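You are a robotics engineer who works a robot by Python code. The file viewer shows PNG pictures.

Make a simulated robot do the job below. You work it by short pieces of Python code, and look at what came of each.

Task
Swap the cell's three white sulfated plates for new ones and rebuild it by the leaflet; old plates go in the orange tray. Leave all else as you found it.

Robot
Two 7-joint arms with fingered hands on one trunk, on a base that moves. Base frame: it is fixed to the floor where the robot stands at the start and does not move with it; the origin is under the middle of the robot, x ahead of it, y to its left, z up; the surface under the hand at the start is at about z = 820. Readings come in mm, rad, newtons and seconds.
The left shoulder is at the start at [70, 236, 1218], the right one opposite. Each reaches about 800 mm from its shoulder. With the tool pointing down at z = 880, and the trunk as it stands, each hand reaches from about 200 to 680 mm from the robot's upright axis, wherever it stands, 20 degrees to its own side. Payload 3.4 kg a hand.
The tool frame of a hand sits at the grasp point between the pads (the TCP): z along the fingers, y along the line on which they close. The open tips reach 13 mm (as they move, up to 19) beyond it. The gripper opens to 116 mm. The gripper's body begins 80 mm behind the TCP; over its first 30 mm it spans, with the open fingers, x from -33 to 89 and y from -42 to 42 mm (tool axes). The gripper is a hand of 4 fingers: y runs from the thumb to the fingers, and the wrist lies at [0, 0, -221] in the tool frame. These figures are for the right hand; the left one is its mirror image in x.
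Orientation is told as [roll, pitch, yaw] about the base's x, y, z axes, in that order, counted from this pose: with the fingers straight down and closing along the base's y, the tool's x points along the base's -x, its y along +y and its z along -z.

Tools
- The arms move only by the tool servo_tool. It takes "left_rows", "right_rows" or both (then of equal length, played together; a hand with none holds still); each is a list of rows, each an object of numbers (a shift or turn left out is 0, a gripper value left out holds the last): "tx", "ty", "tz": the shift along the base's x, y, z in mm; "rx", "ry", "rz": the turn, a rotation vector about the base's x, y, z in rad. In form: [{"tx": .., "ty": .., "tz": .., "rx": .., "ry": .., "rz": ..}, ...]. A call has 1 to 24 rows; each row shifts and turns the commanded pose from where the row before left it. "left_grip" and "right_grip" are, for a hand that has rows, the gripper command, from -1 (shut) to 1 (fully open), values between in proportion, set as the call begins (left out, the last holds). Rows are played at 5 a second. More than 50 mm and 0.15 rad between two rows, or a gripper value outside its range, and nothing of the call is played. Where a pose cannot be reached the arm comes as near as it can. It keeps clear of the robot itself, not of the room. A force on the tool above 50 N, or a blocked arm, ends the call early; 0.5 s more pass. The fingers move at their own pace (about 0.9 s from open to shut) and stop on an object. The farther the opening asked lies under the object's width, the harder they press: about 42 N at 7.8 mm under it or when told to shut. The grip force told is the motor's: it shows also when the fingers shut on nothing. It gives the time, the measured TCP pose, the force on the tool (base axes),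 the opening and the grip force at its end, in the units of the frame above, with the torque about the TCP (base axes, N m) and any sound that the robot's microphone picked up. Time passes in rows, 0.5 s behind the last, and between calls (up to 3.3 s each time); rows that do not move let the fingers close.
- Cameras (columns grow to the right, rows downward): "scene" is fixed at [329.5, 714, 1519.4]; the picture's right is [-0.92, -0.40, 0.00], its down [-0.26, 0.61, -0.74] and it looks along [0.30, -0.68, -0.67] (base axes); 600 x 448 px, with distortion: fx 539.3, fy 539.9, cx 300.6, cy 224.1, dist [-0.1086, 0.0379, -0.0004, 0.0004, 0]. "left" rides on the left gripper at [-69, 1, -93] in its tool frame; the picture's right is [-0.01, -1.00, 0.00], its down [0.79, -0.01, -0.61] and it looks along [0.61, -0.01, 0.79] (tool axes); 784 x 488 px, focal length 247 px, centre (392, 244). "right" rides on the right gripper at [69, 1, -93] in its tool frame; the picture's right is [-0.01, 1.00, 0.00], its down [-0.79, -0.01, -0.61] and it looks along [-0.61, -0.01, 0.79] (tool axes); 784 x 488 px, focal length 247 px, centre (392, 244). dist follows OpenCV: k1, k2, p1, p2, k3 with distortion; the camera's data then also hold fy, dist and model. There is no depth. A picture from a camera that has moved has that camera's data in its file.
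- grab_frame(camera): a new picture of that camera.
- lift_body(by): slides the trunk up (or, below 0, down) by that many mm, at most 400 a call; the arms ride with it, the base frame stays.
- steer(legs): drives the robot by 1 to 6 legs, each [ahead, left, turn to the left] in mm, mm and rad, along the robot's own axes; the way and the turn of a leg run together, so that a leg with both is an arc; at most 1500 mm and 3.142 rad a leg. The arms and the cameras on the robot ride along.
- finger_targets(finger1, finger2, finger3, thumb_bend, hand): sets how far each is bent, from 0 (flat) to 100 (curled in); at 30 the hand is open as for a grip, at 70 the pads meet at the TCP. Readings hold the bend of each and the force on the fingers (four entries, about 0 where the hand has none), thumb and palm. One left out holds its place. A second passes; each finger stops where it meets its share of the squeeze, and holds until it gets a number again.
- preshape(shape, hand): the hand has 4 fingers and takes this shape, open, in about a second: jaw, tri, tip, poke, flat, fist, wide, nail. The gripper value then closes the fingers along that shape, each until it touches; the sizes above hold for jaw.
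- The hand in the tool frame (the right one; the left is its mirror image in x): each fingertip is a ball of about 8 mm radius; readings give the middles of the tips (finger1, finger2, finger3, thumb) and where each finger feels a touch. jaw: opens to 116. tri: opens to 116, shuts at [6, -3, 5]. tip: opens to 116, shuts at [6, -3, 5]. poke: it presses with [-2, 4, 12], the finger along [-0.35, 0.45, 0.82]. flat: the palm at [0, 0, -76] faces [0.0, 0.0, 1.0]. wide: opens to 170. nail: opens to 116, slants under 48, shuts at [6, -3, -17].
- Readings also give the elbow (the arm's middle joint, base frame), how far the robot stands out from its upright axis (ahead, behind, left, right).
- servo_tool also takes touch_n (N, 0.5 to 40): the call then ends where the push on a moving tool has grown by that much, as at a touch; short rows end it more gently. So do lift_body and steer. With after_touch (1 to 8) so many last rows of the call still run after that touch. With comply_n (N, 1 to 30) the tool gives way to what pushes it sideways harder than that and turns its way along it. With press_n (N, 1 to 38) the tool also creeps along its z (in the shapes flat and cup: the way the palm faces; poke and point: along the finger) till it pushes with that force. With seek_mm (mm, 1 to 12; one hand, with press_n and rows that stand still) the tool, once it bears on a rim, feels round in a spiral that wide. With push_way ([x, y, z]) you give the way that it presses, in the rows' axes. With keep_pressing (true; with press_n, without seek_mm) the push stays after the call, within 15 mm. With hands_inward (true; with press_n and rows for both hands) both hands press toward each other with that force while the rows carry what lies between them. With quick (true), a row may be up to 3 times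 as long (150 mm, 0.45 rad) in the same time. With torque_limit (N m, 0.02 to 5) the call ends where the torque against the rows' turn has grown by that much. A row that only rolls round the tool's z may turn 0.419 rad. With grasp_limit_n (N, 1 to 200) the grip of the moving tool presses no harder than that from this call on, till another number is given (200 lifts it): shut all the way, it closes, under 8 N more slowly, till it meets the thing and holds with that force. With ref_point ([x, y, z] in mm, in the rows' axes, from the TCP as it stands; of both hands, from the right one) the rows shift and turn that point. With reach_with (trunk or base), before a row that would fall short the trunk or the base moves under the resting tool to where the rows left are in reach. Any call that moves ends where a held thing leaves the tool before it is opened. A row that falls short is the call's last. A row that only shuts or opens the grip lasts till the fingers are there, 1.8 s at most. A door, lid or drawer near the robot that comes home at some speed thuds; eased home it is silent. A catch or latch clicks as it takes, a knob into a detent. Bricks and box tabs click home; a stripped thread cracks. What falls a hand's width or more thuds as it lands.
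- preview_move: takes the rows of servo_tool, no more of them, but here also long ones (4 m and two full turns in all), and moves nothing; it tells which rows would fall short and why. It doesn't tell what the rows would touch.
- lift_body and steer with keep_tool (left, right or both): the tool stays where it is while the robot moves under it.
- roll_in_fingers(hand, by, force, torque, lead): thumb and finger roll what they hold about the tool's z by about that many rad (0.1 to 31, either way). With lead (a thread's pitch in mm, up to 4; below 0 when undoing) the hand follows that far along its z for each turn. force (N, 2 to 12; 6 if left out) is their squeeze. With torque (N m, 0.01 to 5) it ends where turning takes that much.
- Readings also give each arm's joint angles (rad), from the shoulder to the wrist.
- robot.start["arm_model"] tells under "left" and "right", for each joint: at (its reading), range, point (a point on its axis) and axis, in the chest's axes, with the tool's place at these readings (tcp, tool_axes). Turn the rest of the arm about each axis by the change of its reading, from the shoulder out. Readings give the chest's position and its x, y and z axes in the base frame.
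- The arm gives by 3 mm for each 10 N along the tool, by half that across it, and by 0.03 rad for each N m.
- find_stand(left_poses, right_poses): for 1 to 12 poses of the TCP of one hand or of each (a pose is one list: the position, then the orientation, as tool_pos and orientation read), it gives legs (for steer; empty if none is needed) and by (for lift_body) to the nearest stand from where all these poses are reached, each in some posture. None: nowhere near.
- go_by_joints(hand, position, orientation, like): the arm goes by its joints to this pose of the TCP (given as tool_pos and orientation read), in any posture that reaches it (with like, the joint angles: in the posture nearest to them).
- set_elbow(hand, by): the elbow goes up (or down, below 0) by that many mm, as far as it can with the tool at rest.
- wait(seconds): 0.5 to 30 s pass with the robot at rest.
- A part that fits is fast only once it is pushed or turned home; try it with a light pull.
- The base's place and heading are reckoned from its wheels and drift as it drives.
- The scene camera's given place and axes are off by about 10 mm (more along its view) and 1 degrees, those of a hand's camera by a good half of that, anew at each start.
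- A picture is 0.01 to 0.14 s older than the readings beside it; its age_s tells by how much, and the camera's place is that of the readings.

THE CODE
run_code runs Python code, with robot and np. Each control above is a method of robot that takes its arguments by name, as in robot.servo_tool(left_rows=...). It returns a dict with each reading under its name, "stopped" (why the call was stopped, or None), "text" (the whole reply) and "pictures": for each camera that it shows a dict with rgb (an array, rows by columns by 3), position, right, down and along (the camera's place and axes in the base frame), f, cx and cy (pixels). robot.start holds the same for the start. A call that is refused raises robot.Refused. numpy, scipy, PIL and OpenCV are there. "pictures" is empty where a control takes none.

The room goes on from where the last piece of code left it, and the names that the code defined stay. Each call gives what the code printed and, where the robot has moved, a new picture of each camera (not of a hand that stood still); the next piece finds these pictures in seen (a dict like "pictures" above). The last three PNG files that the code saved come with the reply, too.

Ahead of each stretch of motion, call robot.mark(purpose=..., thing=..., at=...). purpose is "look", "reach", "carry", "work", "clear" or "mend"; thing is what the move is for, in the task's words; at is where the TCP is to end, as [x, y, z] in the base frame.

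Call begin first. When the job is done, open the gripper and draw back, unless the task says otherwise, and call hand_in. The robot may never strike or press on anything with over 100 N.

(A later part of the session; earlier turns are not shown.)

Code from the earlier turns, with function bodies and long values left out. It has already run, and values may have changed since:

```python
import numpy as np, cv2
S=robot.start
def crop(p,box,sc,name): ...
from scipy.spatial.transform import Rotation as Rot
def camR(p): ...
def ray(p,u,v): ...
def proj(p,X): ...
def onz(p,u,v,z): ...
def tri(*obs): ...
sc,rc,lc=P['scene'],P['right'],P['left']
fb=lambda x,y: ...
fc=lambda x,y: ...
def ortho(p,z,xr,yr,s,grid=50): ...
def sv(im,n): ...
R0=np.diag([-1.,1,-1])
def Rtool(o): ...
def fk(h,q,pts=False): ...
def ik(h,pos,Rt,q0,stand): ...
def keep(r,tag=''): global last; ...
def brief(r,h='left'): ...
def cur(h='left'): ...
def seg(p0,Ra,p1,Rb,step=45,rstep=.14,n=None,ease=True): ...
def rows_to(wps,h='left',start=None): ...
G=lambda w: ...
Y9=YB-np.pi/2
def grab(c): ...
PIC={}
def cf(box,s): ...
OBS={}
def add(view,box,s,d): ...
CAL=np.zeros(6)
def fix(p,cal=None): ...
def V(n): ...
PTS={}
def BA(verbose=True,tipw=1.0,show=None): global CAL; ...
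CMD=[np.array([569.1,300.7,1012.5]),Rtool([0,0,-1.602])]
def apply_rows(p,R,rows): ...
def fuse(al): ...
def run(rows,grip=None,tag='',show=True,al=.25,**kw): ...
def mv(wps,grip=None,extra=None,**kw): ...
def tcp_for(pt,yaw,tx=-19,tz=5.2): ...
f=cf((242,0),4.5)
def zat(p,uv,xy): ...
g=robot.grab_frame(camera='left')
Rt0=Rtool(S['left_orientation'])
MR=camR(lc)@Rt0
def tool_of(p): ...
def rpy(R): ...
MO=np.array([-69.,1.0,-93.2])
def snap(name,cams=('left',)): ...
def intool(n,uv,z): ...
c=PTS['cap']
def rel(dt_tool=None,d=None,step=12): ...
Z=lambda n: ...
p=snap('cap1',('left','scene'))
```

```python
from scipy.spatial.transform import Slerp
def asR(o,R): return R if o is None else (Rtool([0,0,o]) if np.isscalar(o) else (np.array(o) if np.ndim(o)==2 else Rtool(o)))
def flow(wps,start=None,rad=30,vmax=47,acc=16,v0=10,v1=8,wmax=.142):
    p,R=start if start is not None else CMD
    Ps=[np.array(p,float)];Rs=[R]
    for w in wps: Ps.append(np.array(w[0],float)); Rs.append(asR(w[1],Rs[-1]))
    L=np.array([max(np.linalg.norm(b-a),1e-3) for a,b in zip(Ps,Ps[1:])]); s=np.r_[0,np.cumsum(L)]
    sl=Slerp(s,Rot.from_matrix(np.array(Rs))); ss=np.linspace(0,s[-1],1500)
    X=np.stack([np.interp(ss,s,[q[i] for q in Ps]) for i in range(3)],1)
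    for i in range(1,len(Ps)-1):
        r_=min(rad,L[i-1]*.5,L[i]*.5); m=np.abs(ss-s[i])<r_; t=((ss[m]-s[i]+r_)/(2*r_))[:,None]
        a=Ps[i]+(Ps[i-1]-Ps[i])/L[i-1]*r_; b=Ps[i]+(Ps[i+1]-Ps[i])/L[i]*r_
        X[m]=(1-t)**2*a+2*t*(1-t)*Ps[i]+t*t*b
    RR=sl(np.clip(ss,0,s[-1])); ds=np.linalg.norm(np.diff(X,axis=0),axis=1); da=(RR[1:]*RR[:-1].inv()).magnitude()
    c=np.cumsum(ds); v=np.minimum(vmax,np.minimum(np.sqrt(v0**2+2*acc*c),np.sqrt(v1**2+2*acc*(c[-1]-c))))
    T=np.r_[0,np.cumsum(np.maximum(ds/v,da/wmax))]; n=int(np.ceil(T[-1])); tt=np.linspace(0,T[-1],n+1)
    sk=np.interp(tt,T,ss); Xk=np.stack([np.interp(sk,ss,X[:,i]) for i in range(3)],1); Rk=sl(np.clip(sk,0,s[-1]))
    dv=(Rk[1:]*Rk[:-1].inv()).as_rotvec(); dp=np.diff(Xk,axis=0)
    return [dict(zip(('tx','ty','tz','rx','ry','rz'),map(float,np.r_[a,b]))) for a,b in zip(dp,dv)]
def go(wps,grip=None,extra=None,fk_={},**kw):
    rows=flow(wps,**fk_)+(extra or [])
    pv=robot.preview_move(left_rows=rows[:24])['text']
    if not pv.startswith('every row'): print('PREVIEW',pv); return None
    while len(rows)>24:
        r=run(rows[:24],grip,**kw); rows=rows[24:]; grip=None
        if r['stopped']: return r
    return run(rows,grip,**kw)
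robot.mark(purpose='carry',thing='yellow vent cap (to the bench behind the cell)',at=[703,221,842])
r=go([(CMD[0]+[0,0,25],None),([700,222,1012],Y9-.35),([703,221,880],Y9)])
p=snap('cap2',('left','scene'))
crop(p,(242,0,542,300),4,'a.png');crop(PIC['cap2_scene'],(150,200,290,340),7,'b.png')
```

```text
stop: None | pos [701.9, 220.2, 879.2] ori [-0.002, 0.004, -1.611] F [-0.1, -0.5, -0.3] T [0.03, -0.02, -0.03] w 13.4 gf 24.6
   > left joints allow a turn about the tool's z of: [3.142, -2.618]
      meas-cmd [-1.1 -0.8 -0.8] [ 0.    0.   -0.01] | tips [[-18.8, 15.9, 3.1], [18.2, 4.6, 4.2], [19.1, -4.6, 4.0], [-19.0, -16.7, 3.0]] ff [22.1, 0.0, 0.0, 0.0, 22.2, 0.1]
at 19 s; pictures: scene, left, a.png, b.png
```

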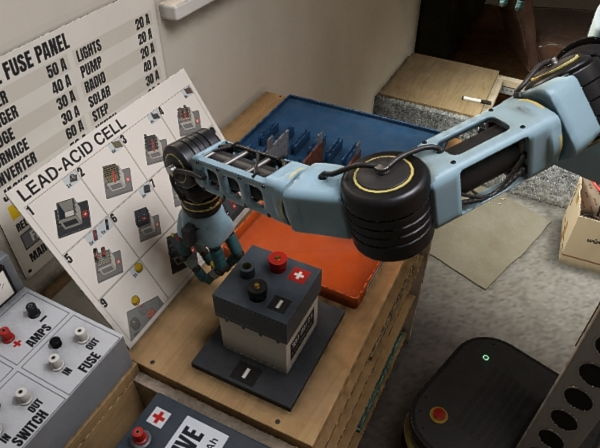

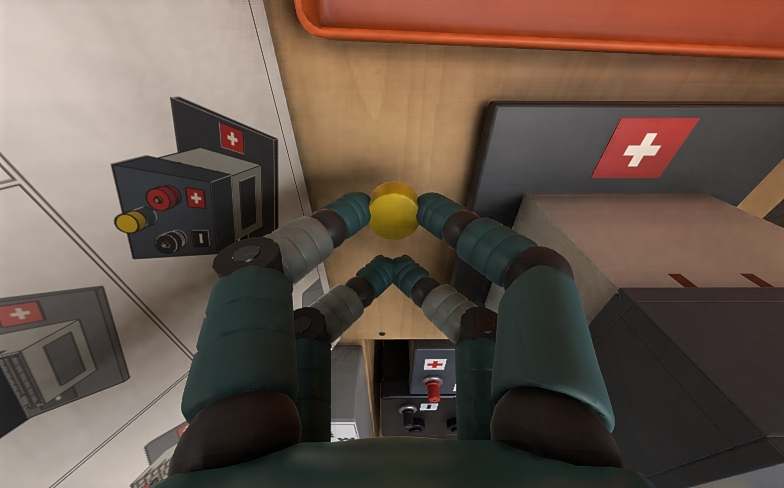

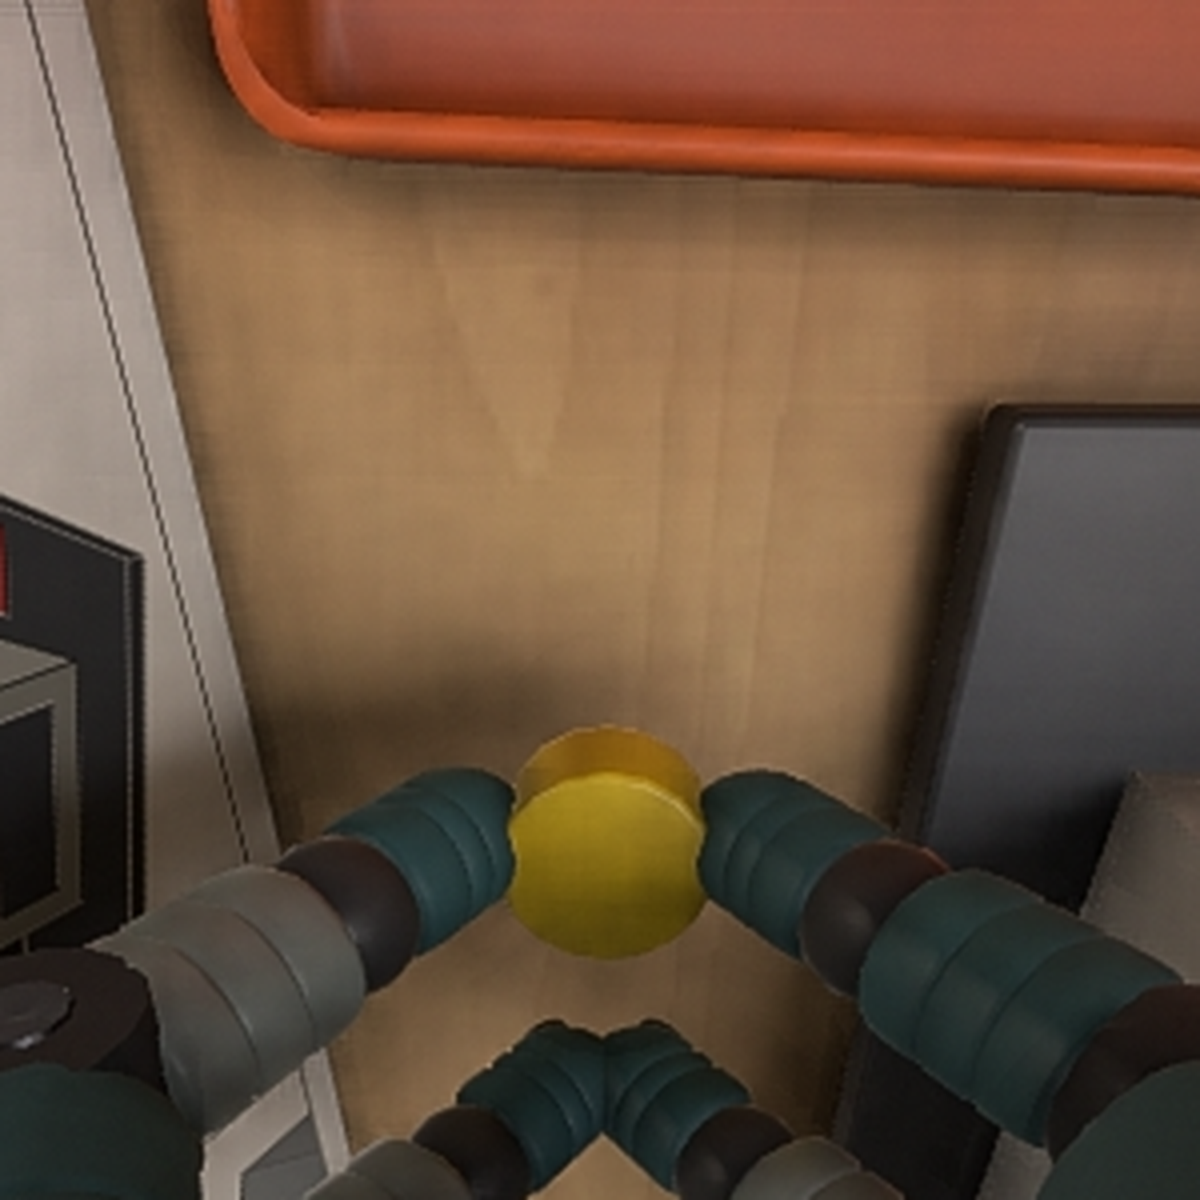

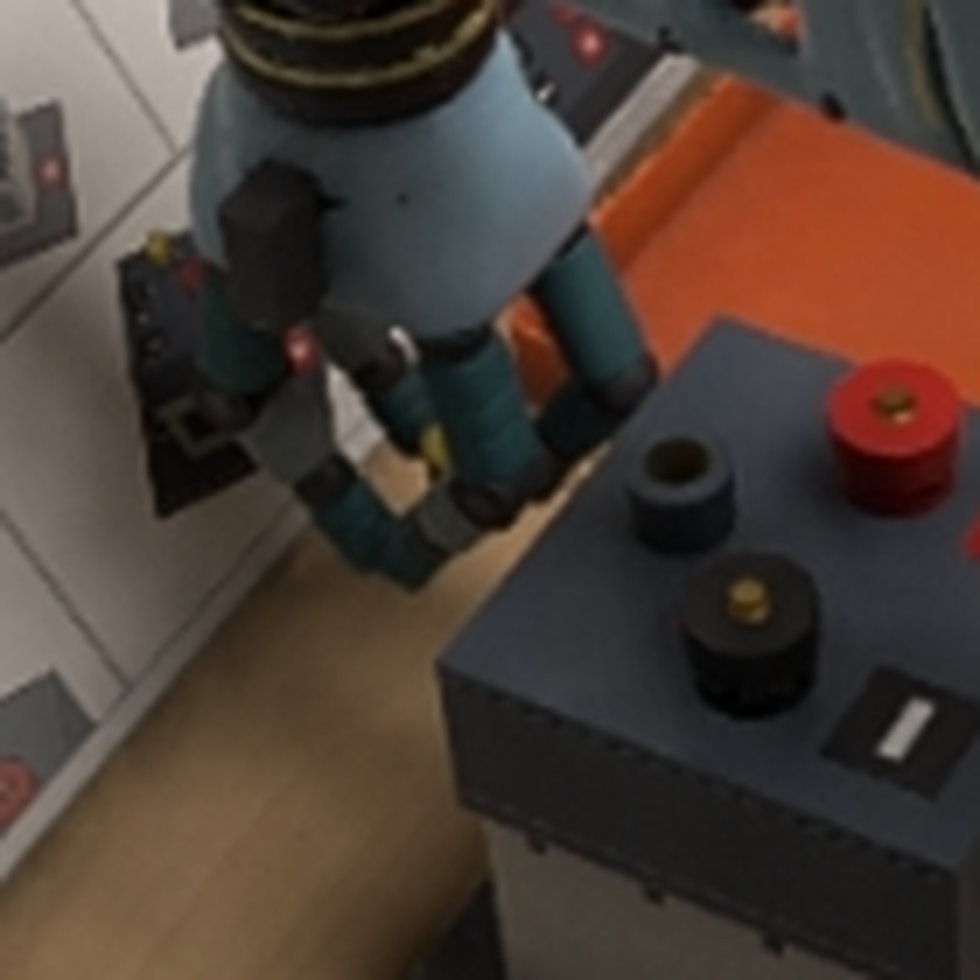

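```python
print(last['left_elbow'],last['left_joint angles'])
r=mv([rel(d=[0,0,-22],step=8),rel(d=[0,0,-46],step=2)],touch_n=2)
print(last['left_elbow'])
p=snap('cap3',('left','scene'))
crop(p,(292,90,492,290),5,'a.png');crop(PIC['cap3_scene'],(150,200,290,340),7,'b.png')
```

```text
[408.0, 285.1, 1159.0] [0.81, 1.299, -0.97, 1.312, 1.421, -1.389, 0.274]
stop: stopped in row 15 (left hand): the force on the tool changed by as much as was asked; the commanded pose now lies on the row's line, as far along as the tool got | pos [702.2, 220.3, 839.6] ori [-0.001, 0.002, -1.602] F [0.6, -0.3, 0.2] T [0.01, 0.01, 0.01] w 13.5 gf 24.2
   > left joints allow a turn about the tool's z of: [3.142, -2.793]
   > stopped in row 15 (left hand): the force on the tool changed by as much as was asked; the commanded pose now lies on the row's line, as far along as the tool got
      meas-cmd [-0.5 -0.5  5.8] [0. 0. 0.] | tips [[-18.8, 15.9, 3.1], [18.2, 4.6, 4.2], [19.1, -4.6, 4.0], [-18.9, -17.1, 2.8]] ff [23.6, 0.1, 0.0, 0.1, 23.8, 0.0]
[412.4, 275.1, 1145.2]
at 23 s; pictures: scene, left, a.png, b.png
```

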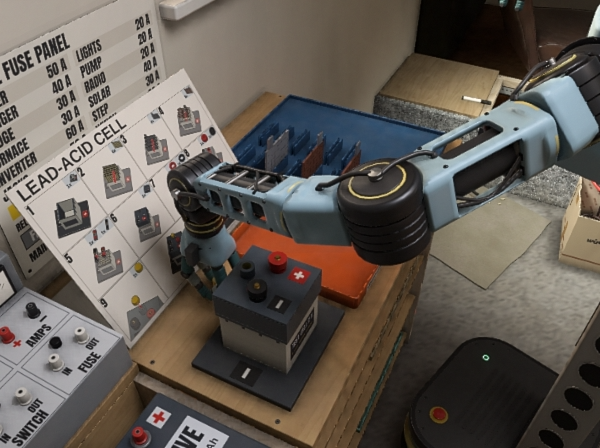

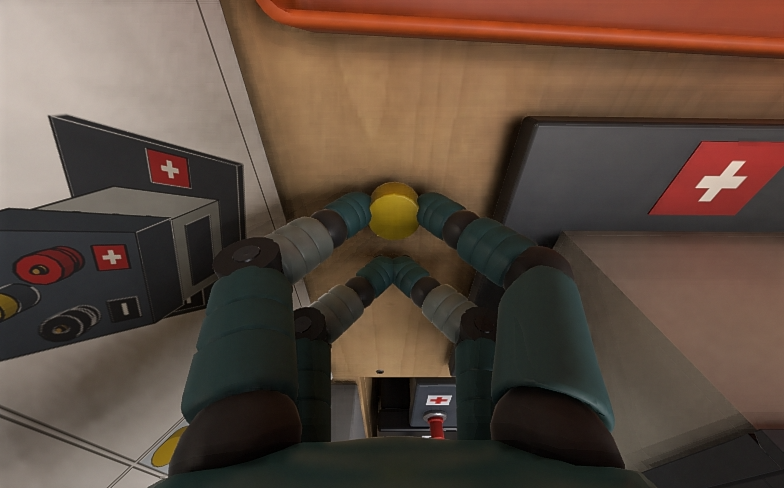

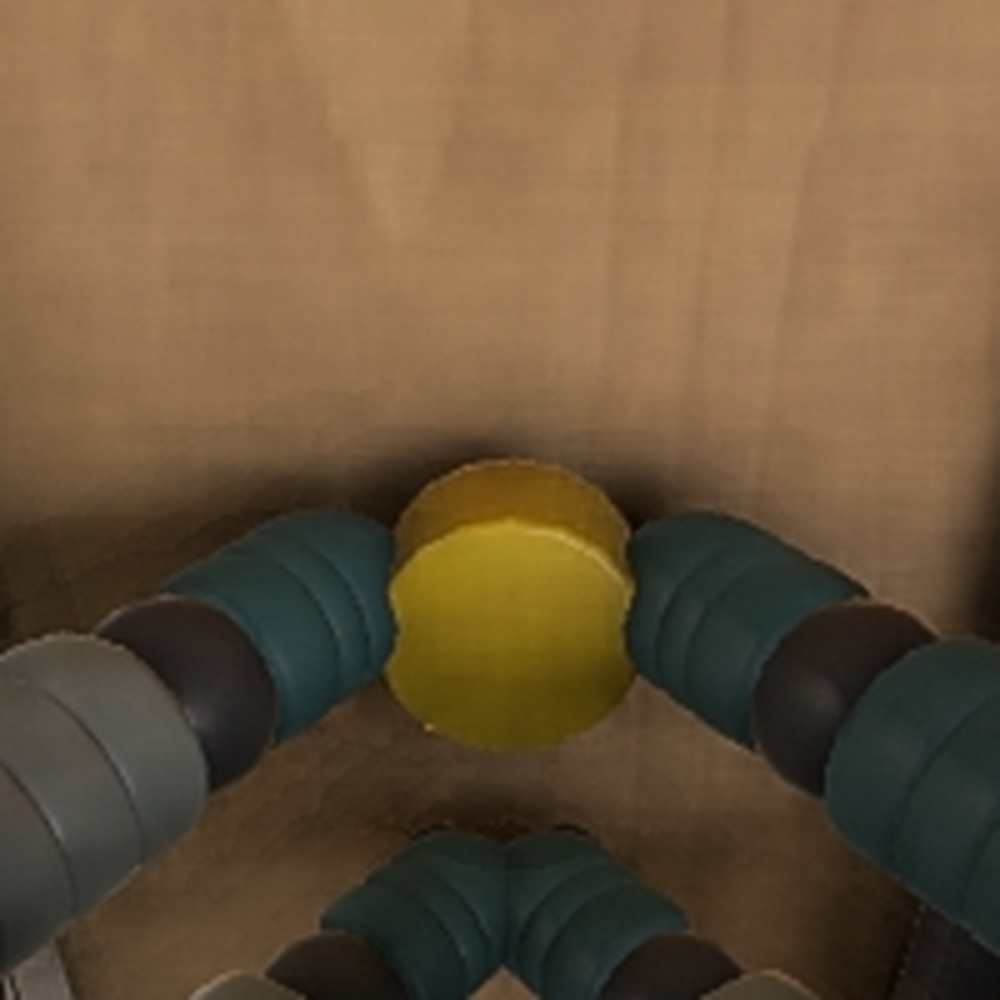

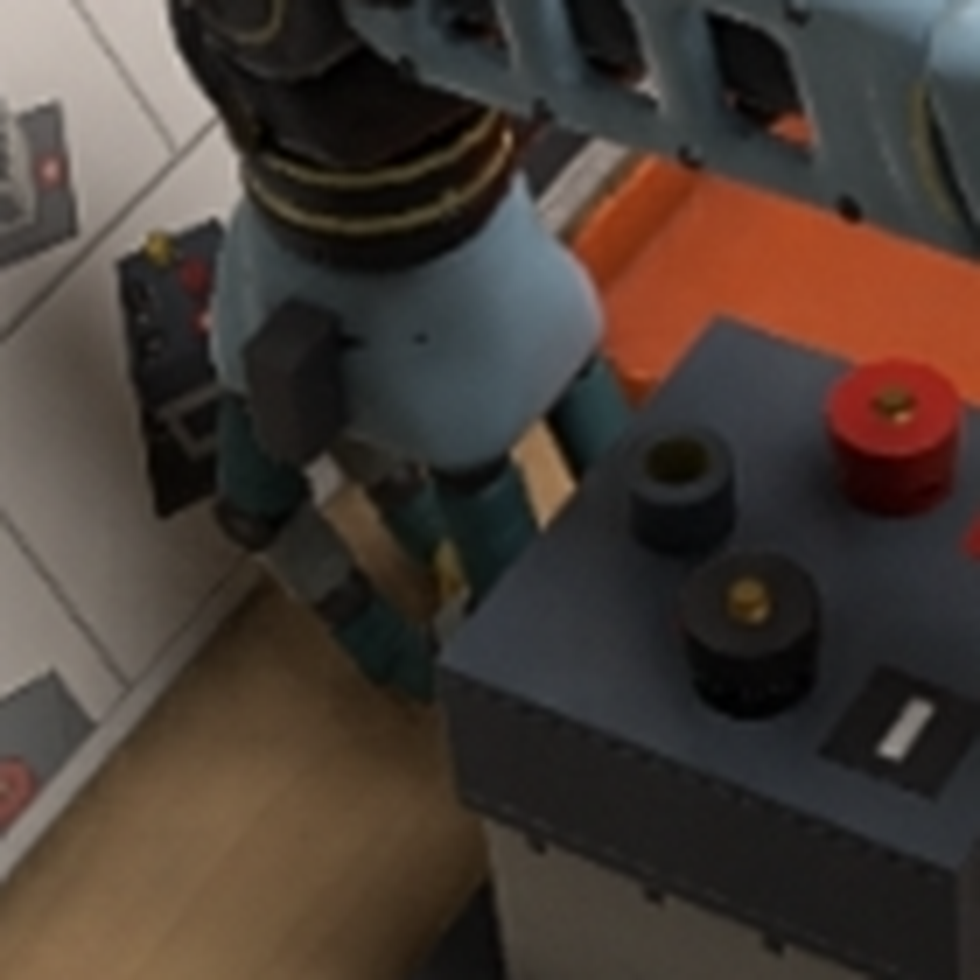

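```python
REST={'cap':(CMD[0].copy(),CMD[1].copy())}
robot.mark(purpose='clear',thing='yellow vent cap',at=list(CMD[0]+[0,0,50]))
r=run(Z(3)+flow([(CMD[0]+[0,0,50],None)],v1=25),grip=G(34))
snap('cap4')
robot.mark(purpose='reach',thing='black terminal nut',at=[569,301,979])
r=go([([700,228,1020],None),([569.2,301.4,1022],Y9),([569.2,301.4,1003],Y9)],grip=G(20),fk_=dict(v0=25))
p=snap('n1',('left','scene'))
crop(PIC['cap4'],(292,60,492,260),4,'a.png');crop(p,(292,90,492,290),6,'b.png')
```

```text
stop: None | pos [702.7, 220.6, 889.0] ori [-0.001, 0.003, -1.602] F [-0.3, -0.1, -0.9] T [0.03, -0.01, 0.0] w 33.0 gf 0.1
   > left joints allow a turn about the tool's z of: [3.142, -2.618]
      meas-cmd [ 0.5  0.3 -0.6] [ 0. -0. -0.] | tips [[-18.9, 24.8, 4.5], [18.5, 24.9, 3.7], [19.7, -24.5, 4.4], [-19.2, -25.4, 4.2]] ff [0.0, 0.0, 0.0, 0.0, 0.0, 0.0]
stop: None | pos [570.5, 302.4, 1001.5] ori [0.003, -0.002, -1.605] F [0.3, 0.0, 0.0] T [-0.02, 0.0, 0.0] w 20.6 gf 0.2
   > left joints allow a turn about the tool's z of: [3.142, -2.793]
      meas-cmd [ 1.3  1.  -1.5] [-0. -0. -0.] | tips [[-18.3, 17.2, 3.9], [19.2, 17.6, 5.7], [19.1, -18.3, 5.3], [-18.5, -18.0, 3.5]] ff [0.0, 0.1, 0.1, 0.0, 0.0, 0.0]
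at 27 s; pictures: scene, left, a.png, b.png
```

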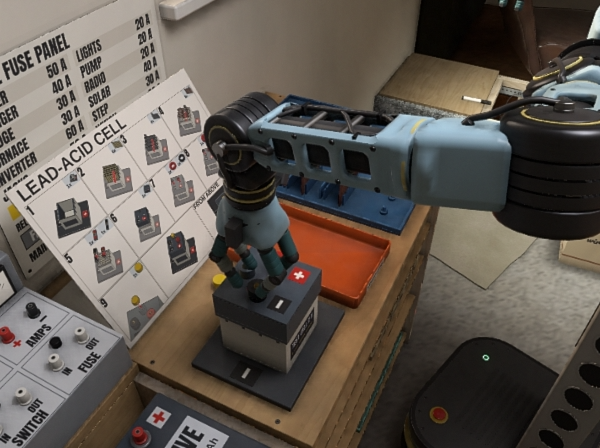

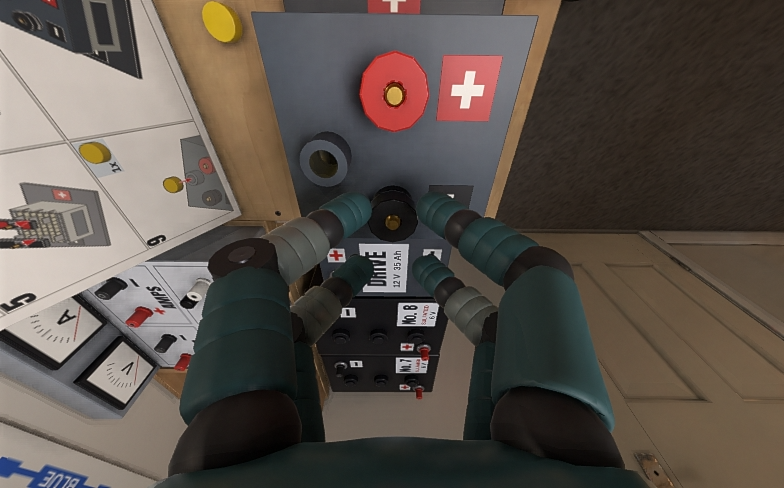

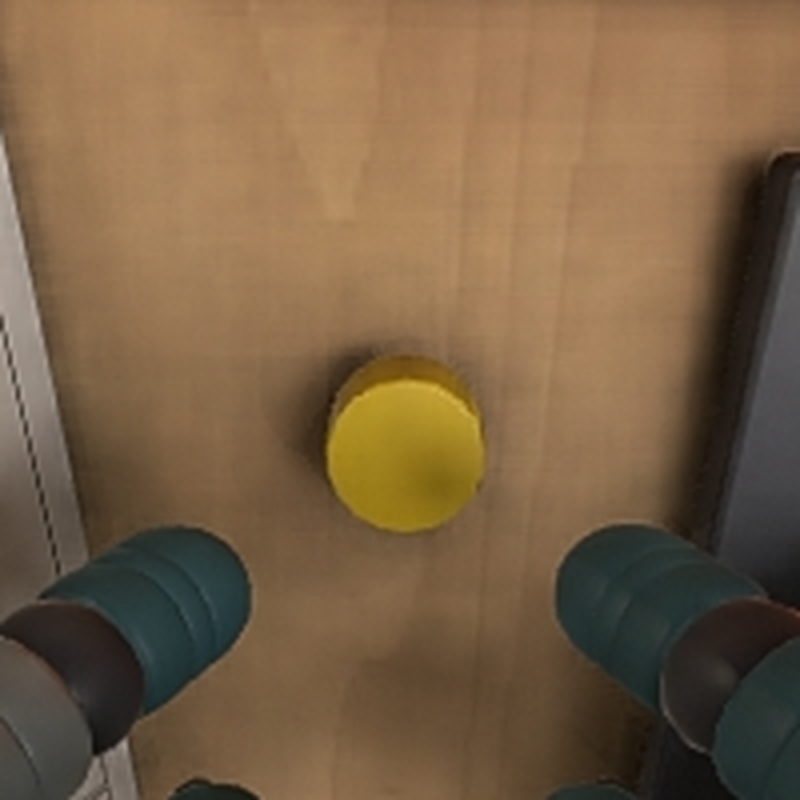

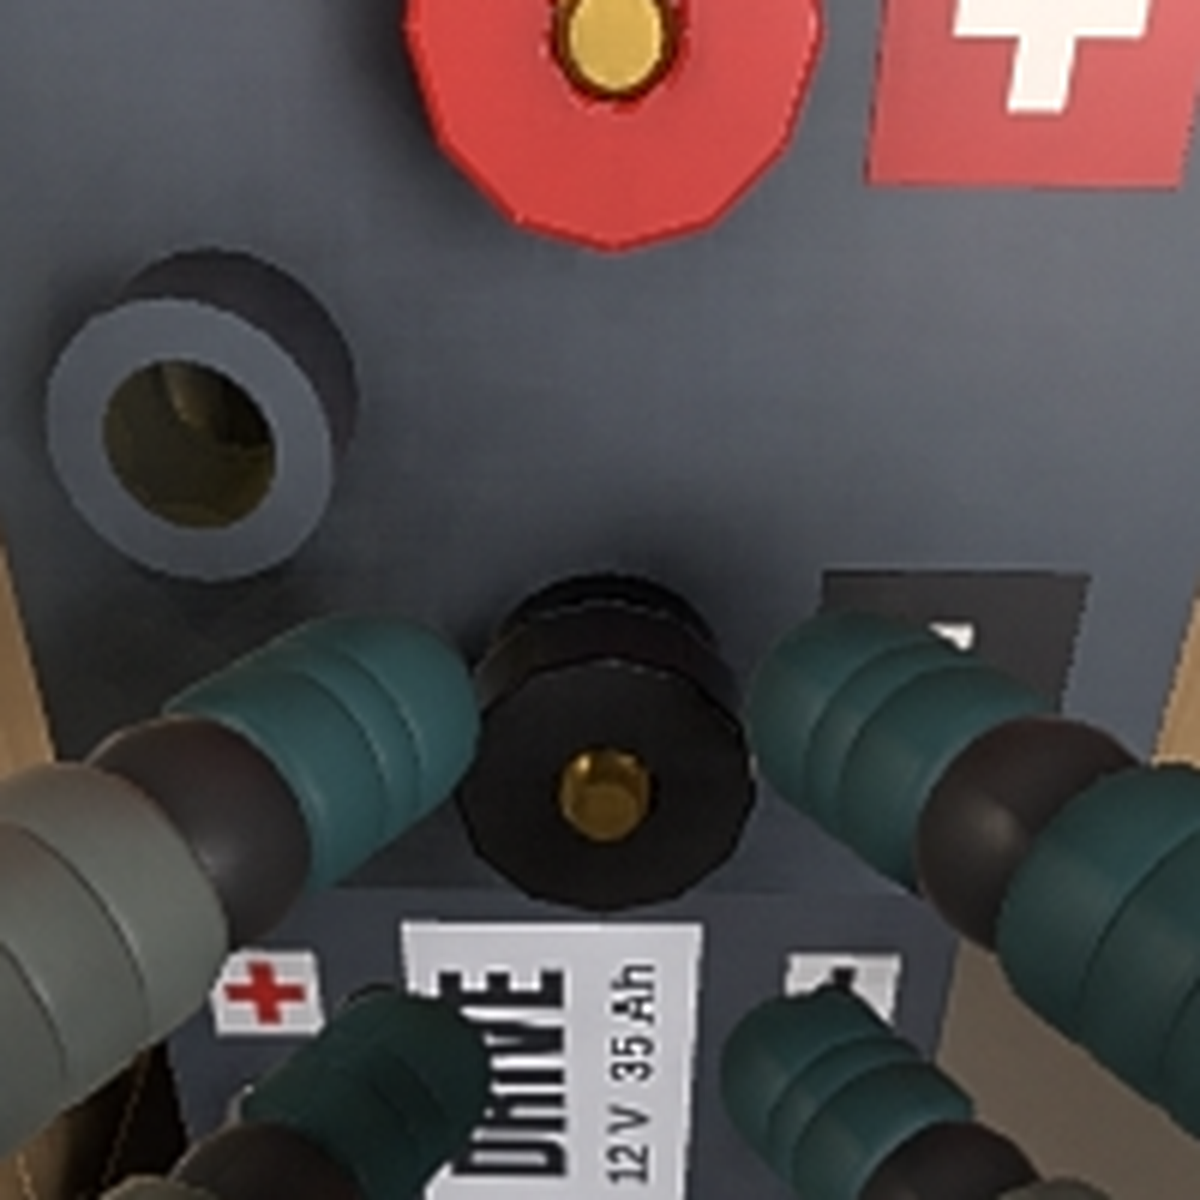

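```python
f=cf((292,90),6)
X,T=intool('n1',f(605,806),982.3); print(X,T)
print(intool('n1',f(607,783),979.3))
r=mv([rel([T[0],T[1],6]),rel([T[0],T[1],T[2]+3.3],step=6)],touch_n=5)
p=snap('n2')
crop(p,(312,150,472,310),6,'a.png')
```

```text
[568.06 301.83 982.3 ] [-0.99  0.07 19.96]
(array([567.87, 301.29, 979.3 ]), array([-1.54, -0.11, 22.96]))
stop: None | pos [569.7, 300.8, 979.4] ori [0.003, -0.002, -1.605] F [-0.6, 0.5, 1.1] T [-0.01, 0.0, 0.03] w 20.5 gf 0.0
   > left joints allow a turn about the tool's z of: [3.142, -2.793]
      meas-cmd [0.1 0.2 0. ] [-0. -0. -0.] | tips [[-19.0, 17.1, 4.3], [19.2, 17.6, 5.7], [19.1, -18.3, 5.3], [-18.5, -18.0, 3.5]] ff [1.0, 0.0, 0.1, 0.0, 0.0, 0.0]
at 29 s; pictures: scene, left, a.png
```

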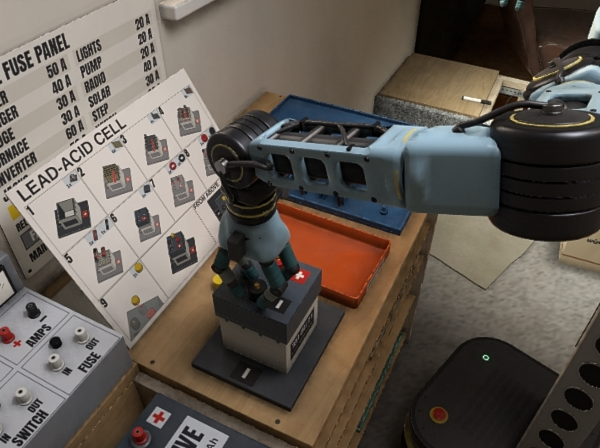

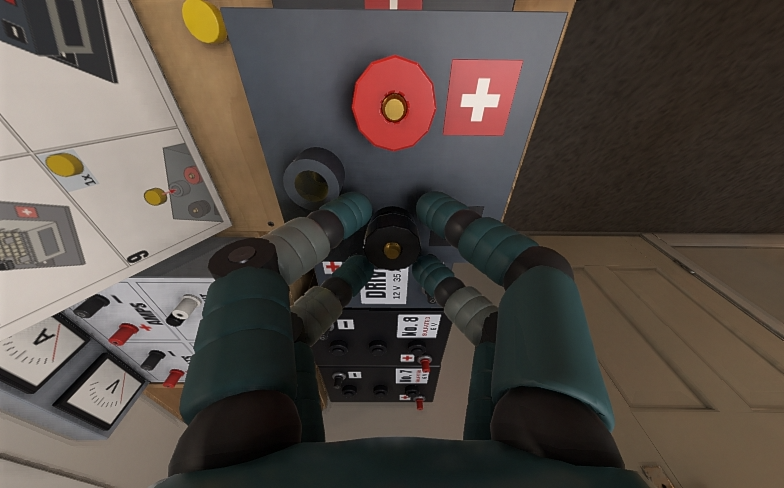

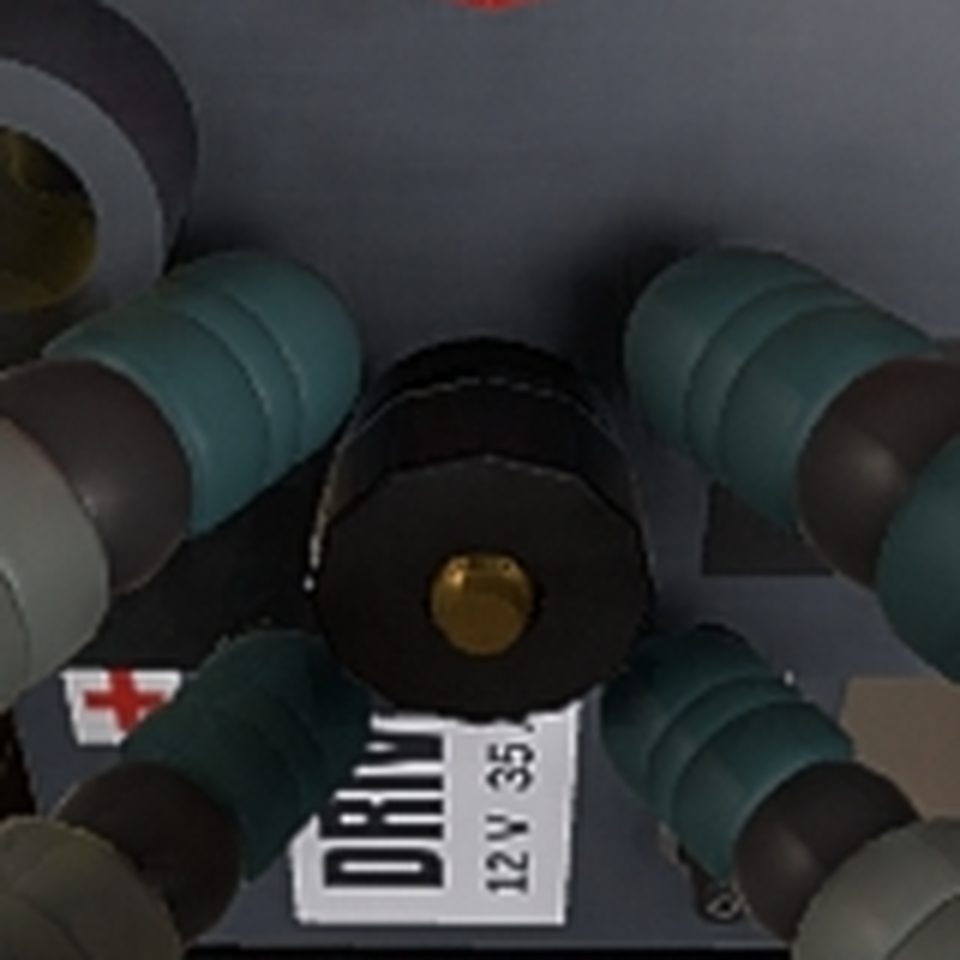

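```python
add('n1',(292,90),6,{'bpost':(605,806),'pl_c2':(1177,188),'pl_c3':(867,185),'mi_c1':(1091,576),'mi_c4':(824,572),'rpost':(615,36),'rn_b':(612,252)})
add('n2',(312,150),6,{'bpost':(481,615)})
f=cf((312,150),6); print(intool('n2',f(481,615),982.3))
r=run(Z(4),grip=-1,grasp_limit_n=24)
p=snap('n3')
crop(p,(312,150,472,310),6,'a.png')
```

```text
(array([569.4 , 300.22, 982.3 ]), array([-0.55,  0.41, -3.36]))
stop: None | pos [569.8, 300.9, 979.2] ori [0.003, -0.002, -1.605] F [0.2, 0.2, 0.0] T [0.01, -0.04, -0.01] w 0.0 gf 16.3
   > left joints allow a turn about the tool's z of: [3.142, -2.793]
      meas-cmd [ 0.2  0.2 -0.2] [-0. -0. -0.] | tips [[-20.2, 2.7, 4.6], [19.5, 2.4, 3.1], [19.7, -2.9, 3.4], [-20.5, -2.9, 2.8]] ff [0.0, 0.0, 0.0, 0.0, 0.1, 0.0]
at 31 s; pictures: scene, left, a.png
```

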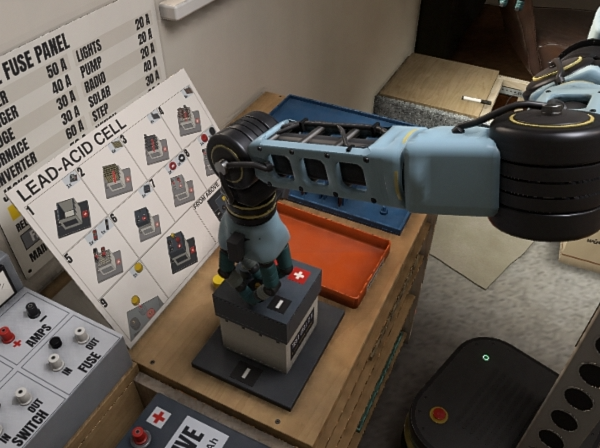

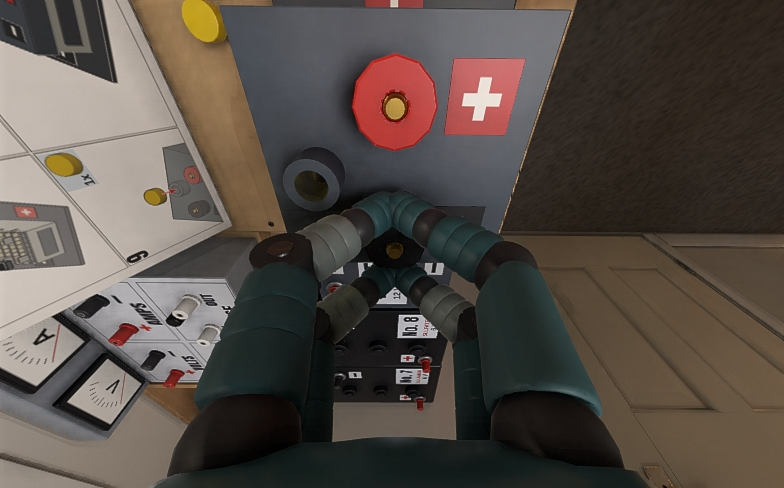

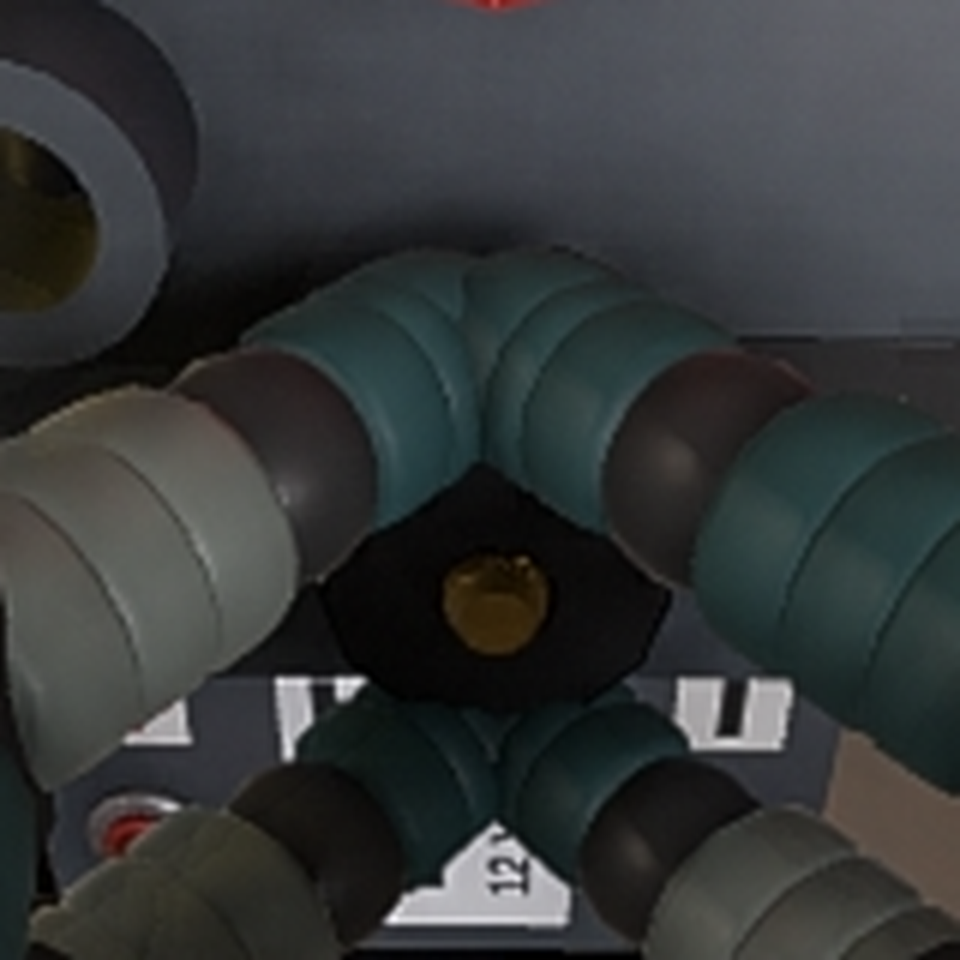

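```python
BA(verbose=False); print({k:PTS[k].round(1) for k in ('bpost','rpost','rn_l','rn_b','rn_t','pl_c3','mi_c4')},CAL)
AXB=np.array([569.2,301.0]); 
def pose_about(ax,phi,z,tx=-19):
    yaw=phi-np.pi if tx<0 else phi
    R=Rtool([0,0,yaw]); p=np.r_[ax,z]-R@np.array([tx,0,0]); return p,R
robot.mark(purpose='mend',thing='black terminal nut (grip it between thumb and first finger)',at=list(pose_about(AXB,np.radians(18),979)[0]))
r=mv([rel(d=[0,0,20],step=10)],grip=G(14))
pp,RR=pose_about(AXB,np.radians(18),997)
r=go([(pp,RR)],grip=G(35))
p=snap('n4',('left','scene'))
crop(p,(312,110,472,270),6,'a.png')
```

```text
{'bpost': array([569.1, 301.6, 981.4]), 'rpost': array([566.8, 241.6, 983.2]), 'rn_l': array([580.7, 240.6, 980.9]), 'rn_b': array([567.3, 256.2, 977. ]), 'rn_t': array([566. , 227.6, 978.6]), 'pl_c3': array([546.5, 255.2, 961.2]), 'mi_c4': array([547.7, 289.2, 961. ])} [ 0.14 -4.42 -2.04  0.   -0.   -0.  ]
stop: None | pos [569.6, 301.4, 998.9] ori [0.002, 0.0, -1.607] F [0.0, -0.2, -0.1] T [0.02, 0.01, 0.03] w 13.9 gf 0.0
   > left joints allow a turn about the tool's z of: [3.142, -2.793]
      meas-cmd [-0.1  0.7 -0.4] [ 0. -0. -0.] | tips [[-18.8, 16.0, 4.8], [19.6, 15.2, 4.1], [19.1, -15.5, 5.2], [-19.5, -15.7, 5.0]] ff [0.1, 0.1, 0.1, 0.1, 0.0, 0.0]
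stop: None | pos [588.0, 307.9, 997.5] ori [0.001, -0.001, -2.832] F [-0.1, 1.1, -0.8] T [0.01, 0.02, -0.06] w 34.3 gf 0.0
   > left joints allow a turn about the tool's z of: [1.92, -4.014]
      meas-cmd [0.7 1.  0.5] [-0.    0.   -0.01] | tips [[-18.6, 24.8, 4.8], [18.9, 25.2, 3.8], [19.3, -24.9, 5.0], [-19.2, -25.2, 4.8]] ff [0.0, 0.0, 0.0, 0.1, 0.0, 0.0]
at 36 s; pictures: scene, left, a.png
```

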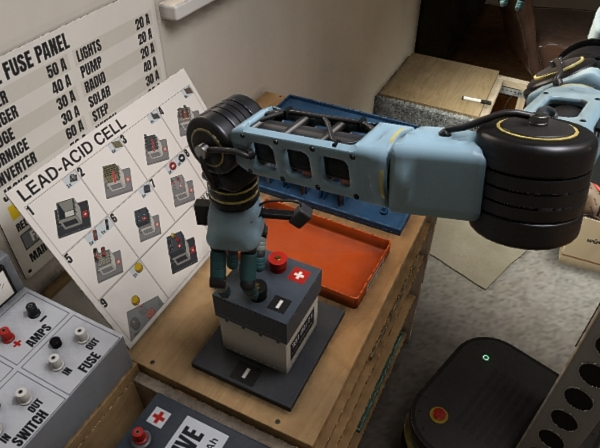

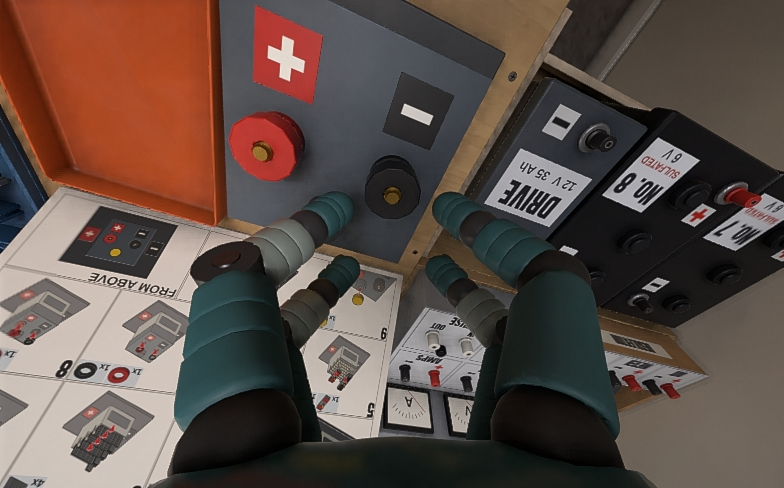

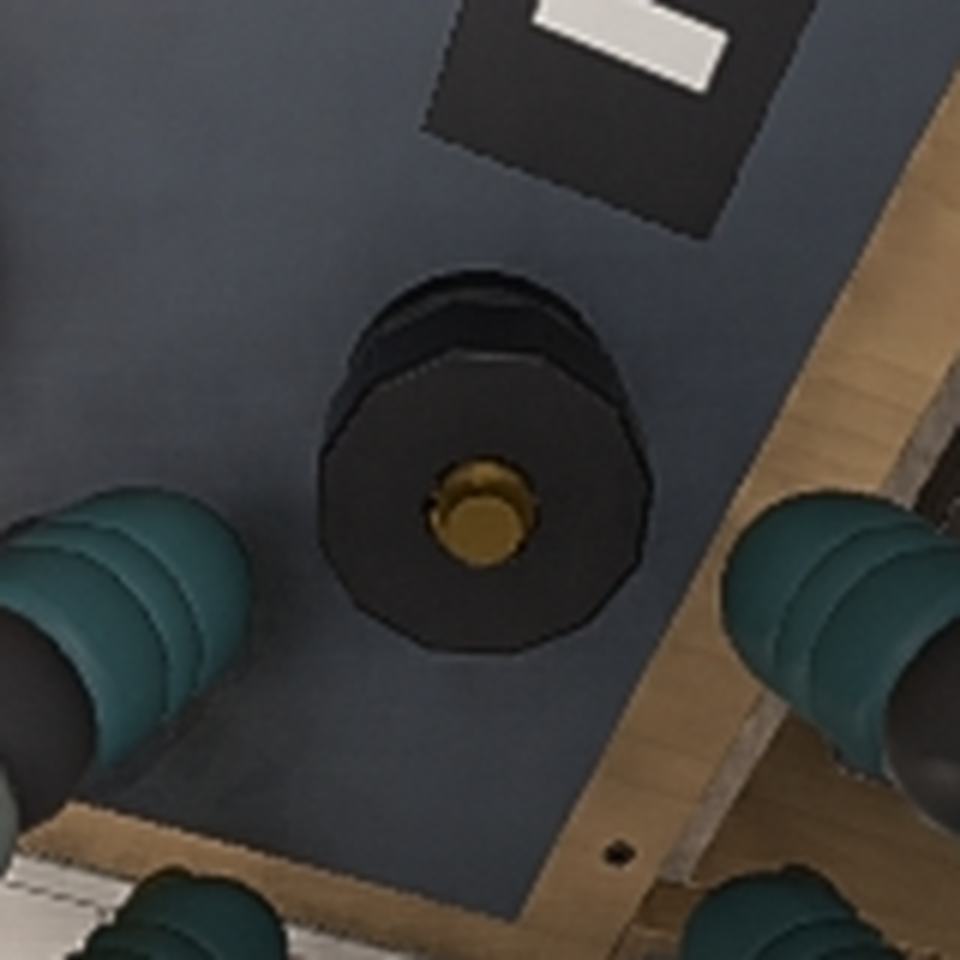

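```python
f=cf((312,110),6)
add('n4',(312,110),6,{'bpost':(481,529),'mi_c4':(421,129),'screw2':(619,853)})
X,T=intool('n4',f(481,529),982.3); print(X,T)
robot.mark(purpose='reach',thing='black terminal nut',at=list(CMD[0]+[0,0,-17]))
r=mv([rel([T[0]+19,T[1],5]),rel([T[0]+19,T[1],T[2]+2.8],step=6)])
r=run(Z(6),grip=-1,grasp_limit_n=22)
snap('n5')
def arc(ang,n,dz=0,tx=-19,start=None,ax=None,prof=None):
    p,R=start if start is not None else CMD
    c=p+R@np.array([tx,0,0]) if ax is None else np.r_[ax,p[2]]
    w=np.ones(n) if prof is None else np.array(prof,float); w=w/w.sum(); rows=[]; v=p-c
    dzs=dz*w if np.isscalar(dz) else dz
    for wi,z in zip(w,dzs):
        v2=Rot.from_euler('z',ang*wi).apply(v); d=v2-v; v=v2
        rows.append(dict(tx=float(d[0]),ty=float(d[1]),tz=float(z),rz=float(ang*wi)))
    return rows
robot.mark(purpose='work',thing='black terminal nut (unscrew)',at=list(pose_about(AXB,np.radians(215),981)[0]))
r=run(arc(.45,6),torque_limit=.5,al=0)
p=snap('n6',('left','scene'))
crop(PIC['n5'],(312,110,472,270),6,'a.png');crop(p,(312,110,472,270),6,'b.png')
```

```text
[569.22 302.57 982.3 ] [-18.51   0.55  16.22]
stop: None | pos [588.5, 307.0, 979.2] ori [0.001, -0.002, -2.832] F [-0.8, 0.4, 0.7] T [0.03, 0.0, 0.0] w 34.3 gf 0.1
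   > left joints allow a turn about the tool's z of: [1.92, -4.014]
      meas-cmd [0.4 0.3 1.1] [-0.  0. -0.] | tips [[-18.6, 24.8, 4.8], [18.9, 25.2, 3.8], [19.3, -24.9, 5.0], [-19.2, -25.2, 4.8]] ff [0.0, 0.0, 0.1, 0.0, 0.0, 0.1]
stop: None | pos [588.4, 307.1, 978.7] ori [0.001, -0.002, -2.83] F [0.0, -0.6, 0.5] T [-0.04, -0.06, 0.02] w 15.3 gf 22.0
   > left joints allow a turn about the tool's z of: [1.92, -4.014]
      meas-cmd [0.2 0.3 0.3] [-0.  0. -0.] | tips [[-18.6, 16.5, 3.6], [18.7, 5.5, 4.0], [18.7, -4.1, 3.8], [-18.5, -18.0, 4.6]] ff [19.6, 0.0, 0.1, 0.0, 19.3, 0.0]
stop: None | pos [583.9, 314.0, 978.6] ori [-0.006, -0.001, -2.384] F [0.3, 0.0, -0.1] T [-0.01, -0.05, -0.18] w 15.3 gf 22.5
   > left joints allow a turn about the tool's z of: [2.269, -3.665]
      meas-cmd [-0.  -0.2  0.1] [ 0.01  0.01 -0.  ] | tips [[-18.6, 16.5, 3.6], [18.7, 5.5, 4.0], [18.7, -4.1, 3.8], [-18.6, -18.1, 4.2]] ff [22.0, 0.0, 0.0, 0.1, 20.6, 0.0]
at 41 s; pictures: scene, left, a.png, b.png
```

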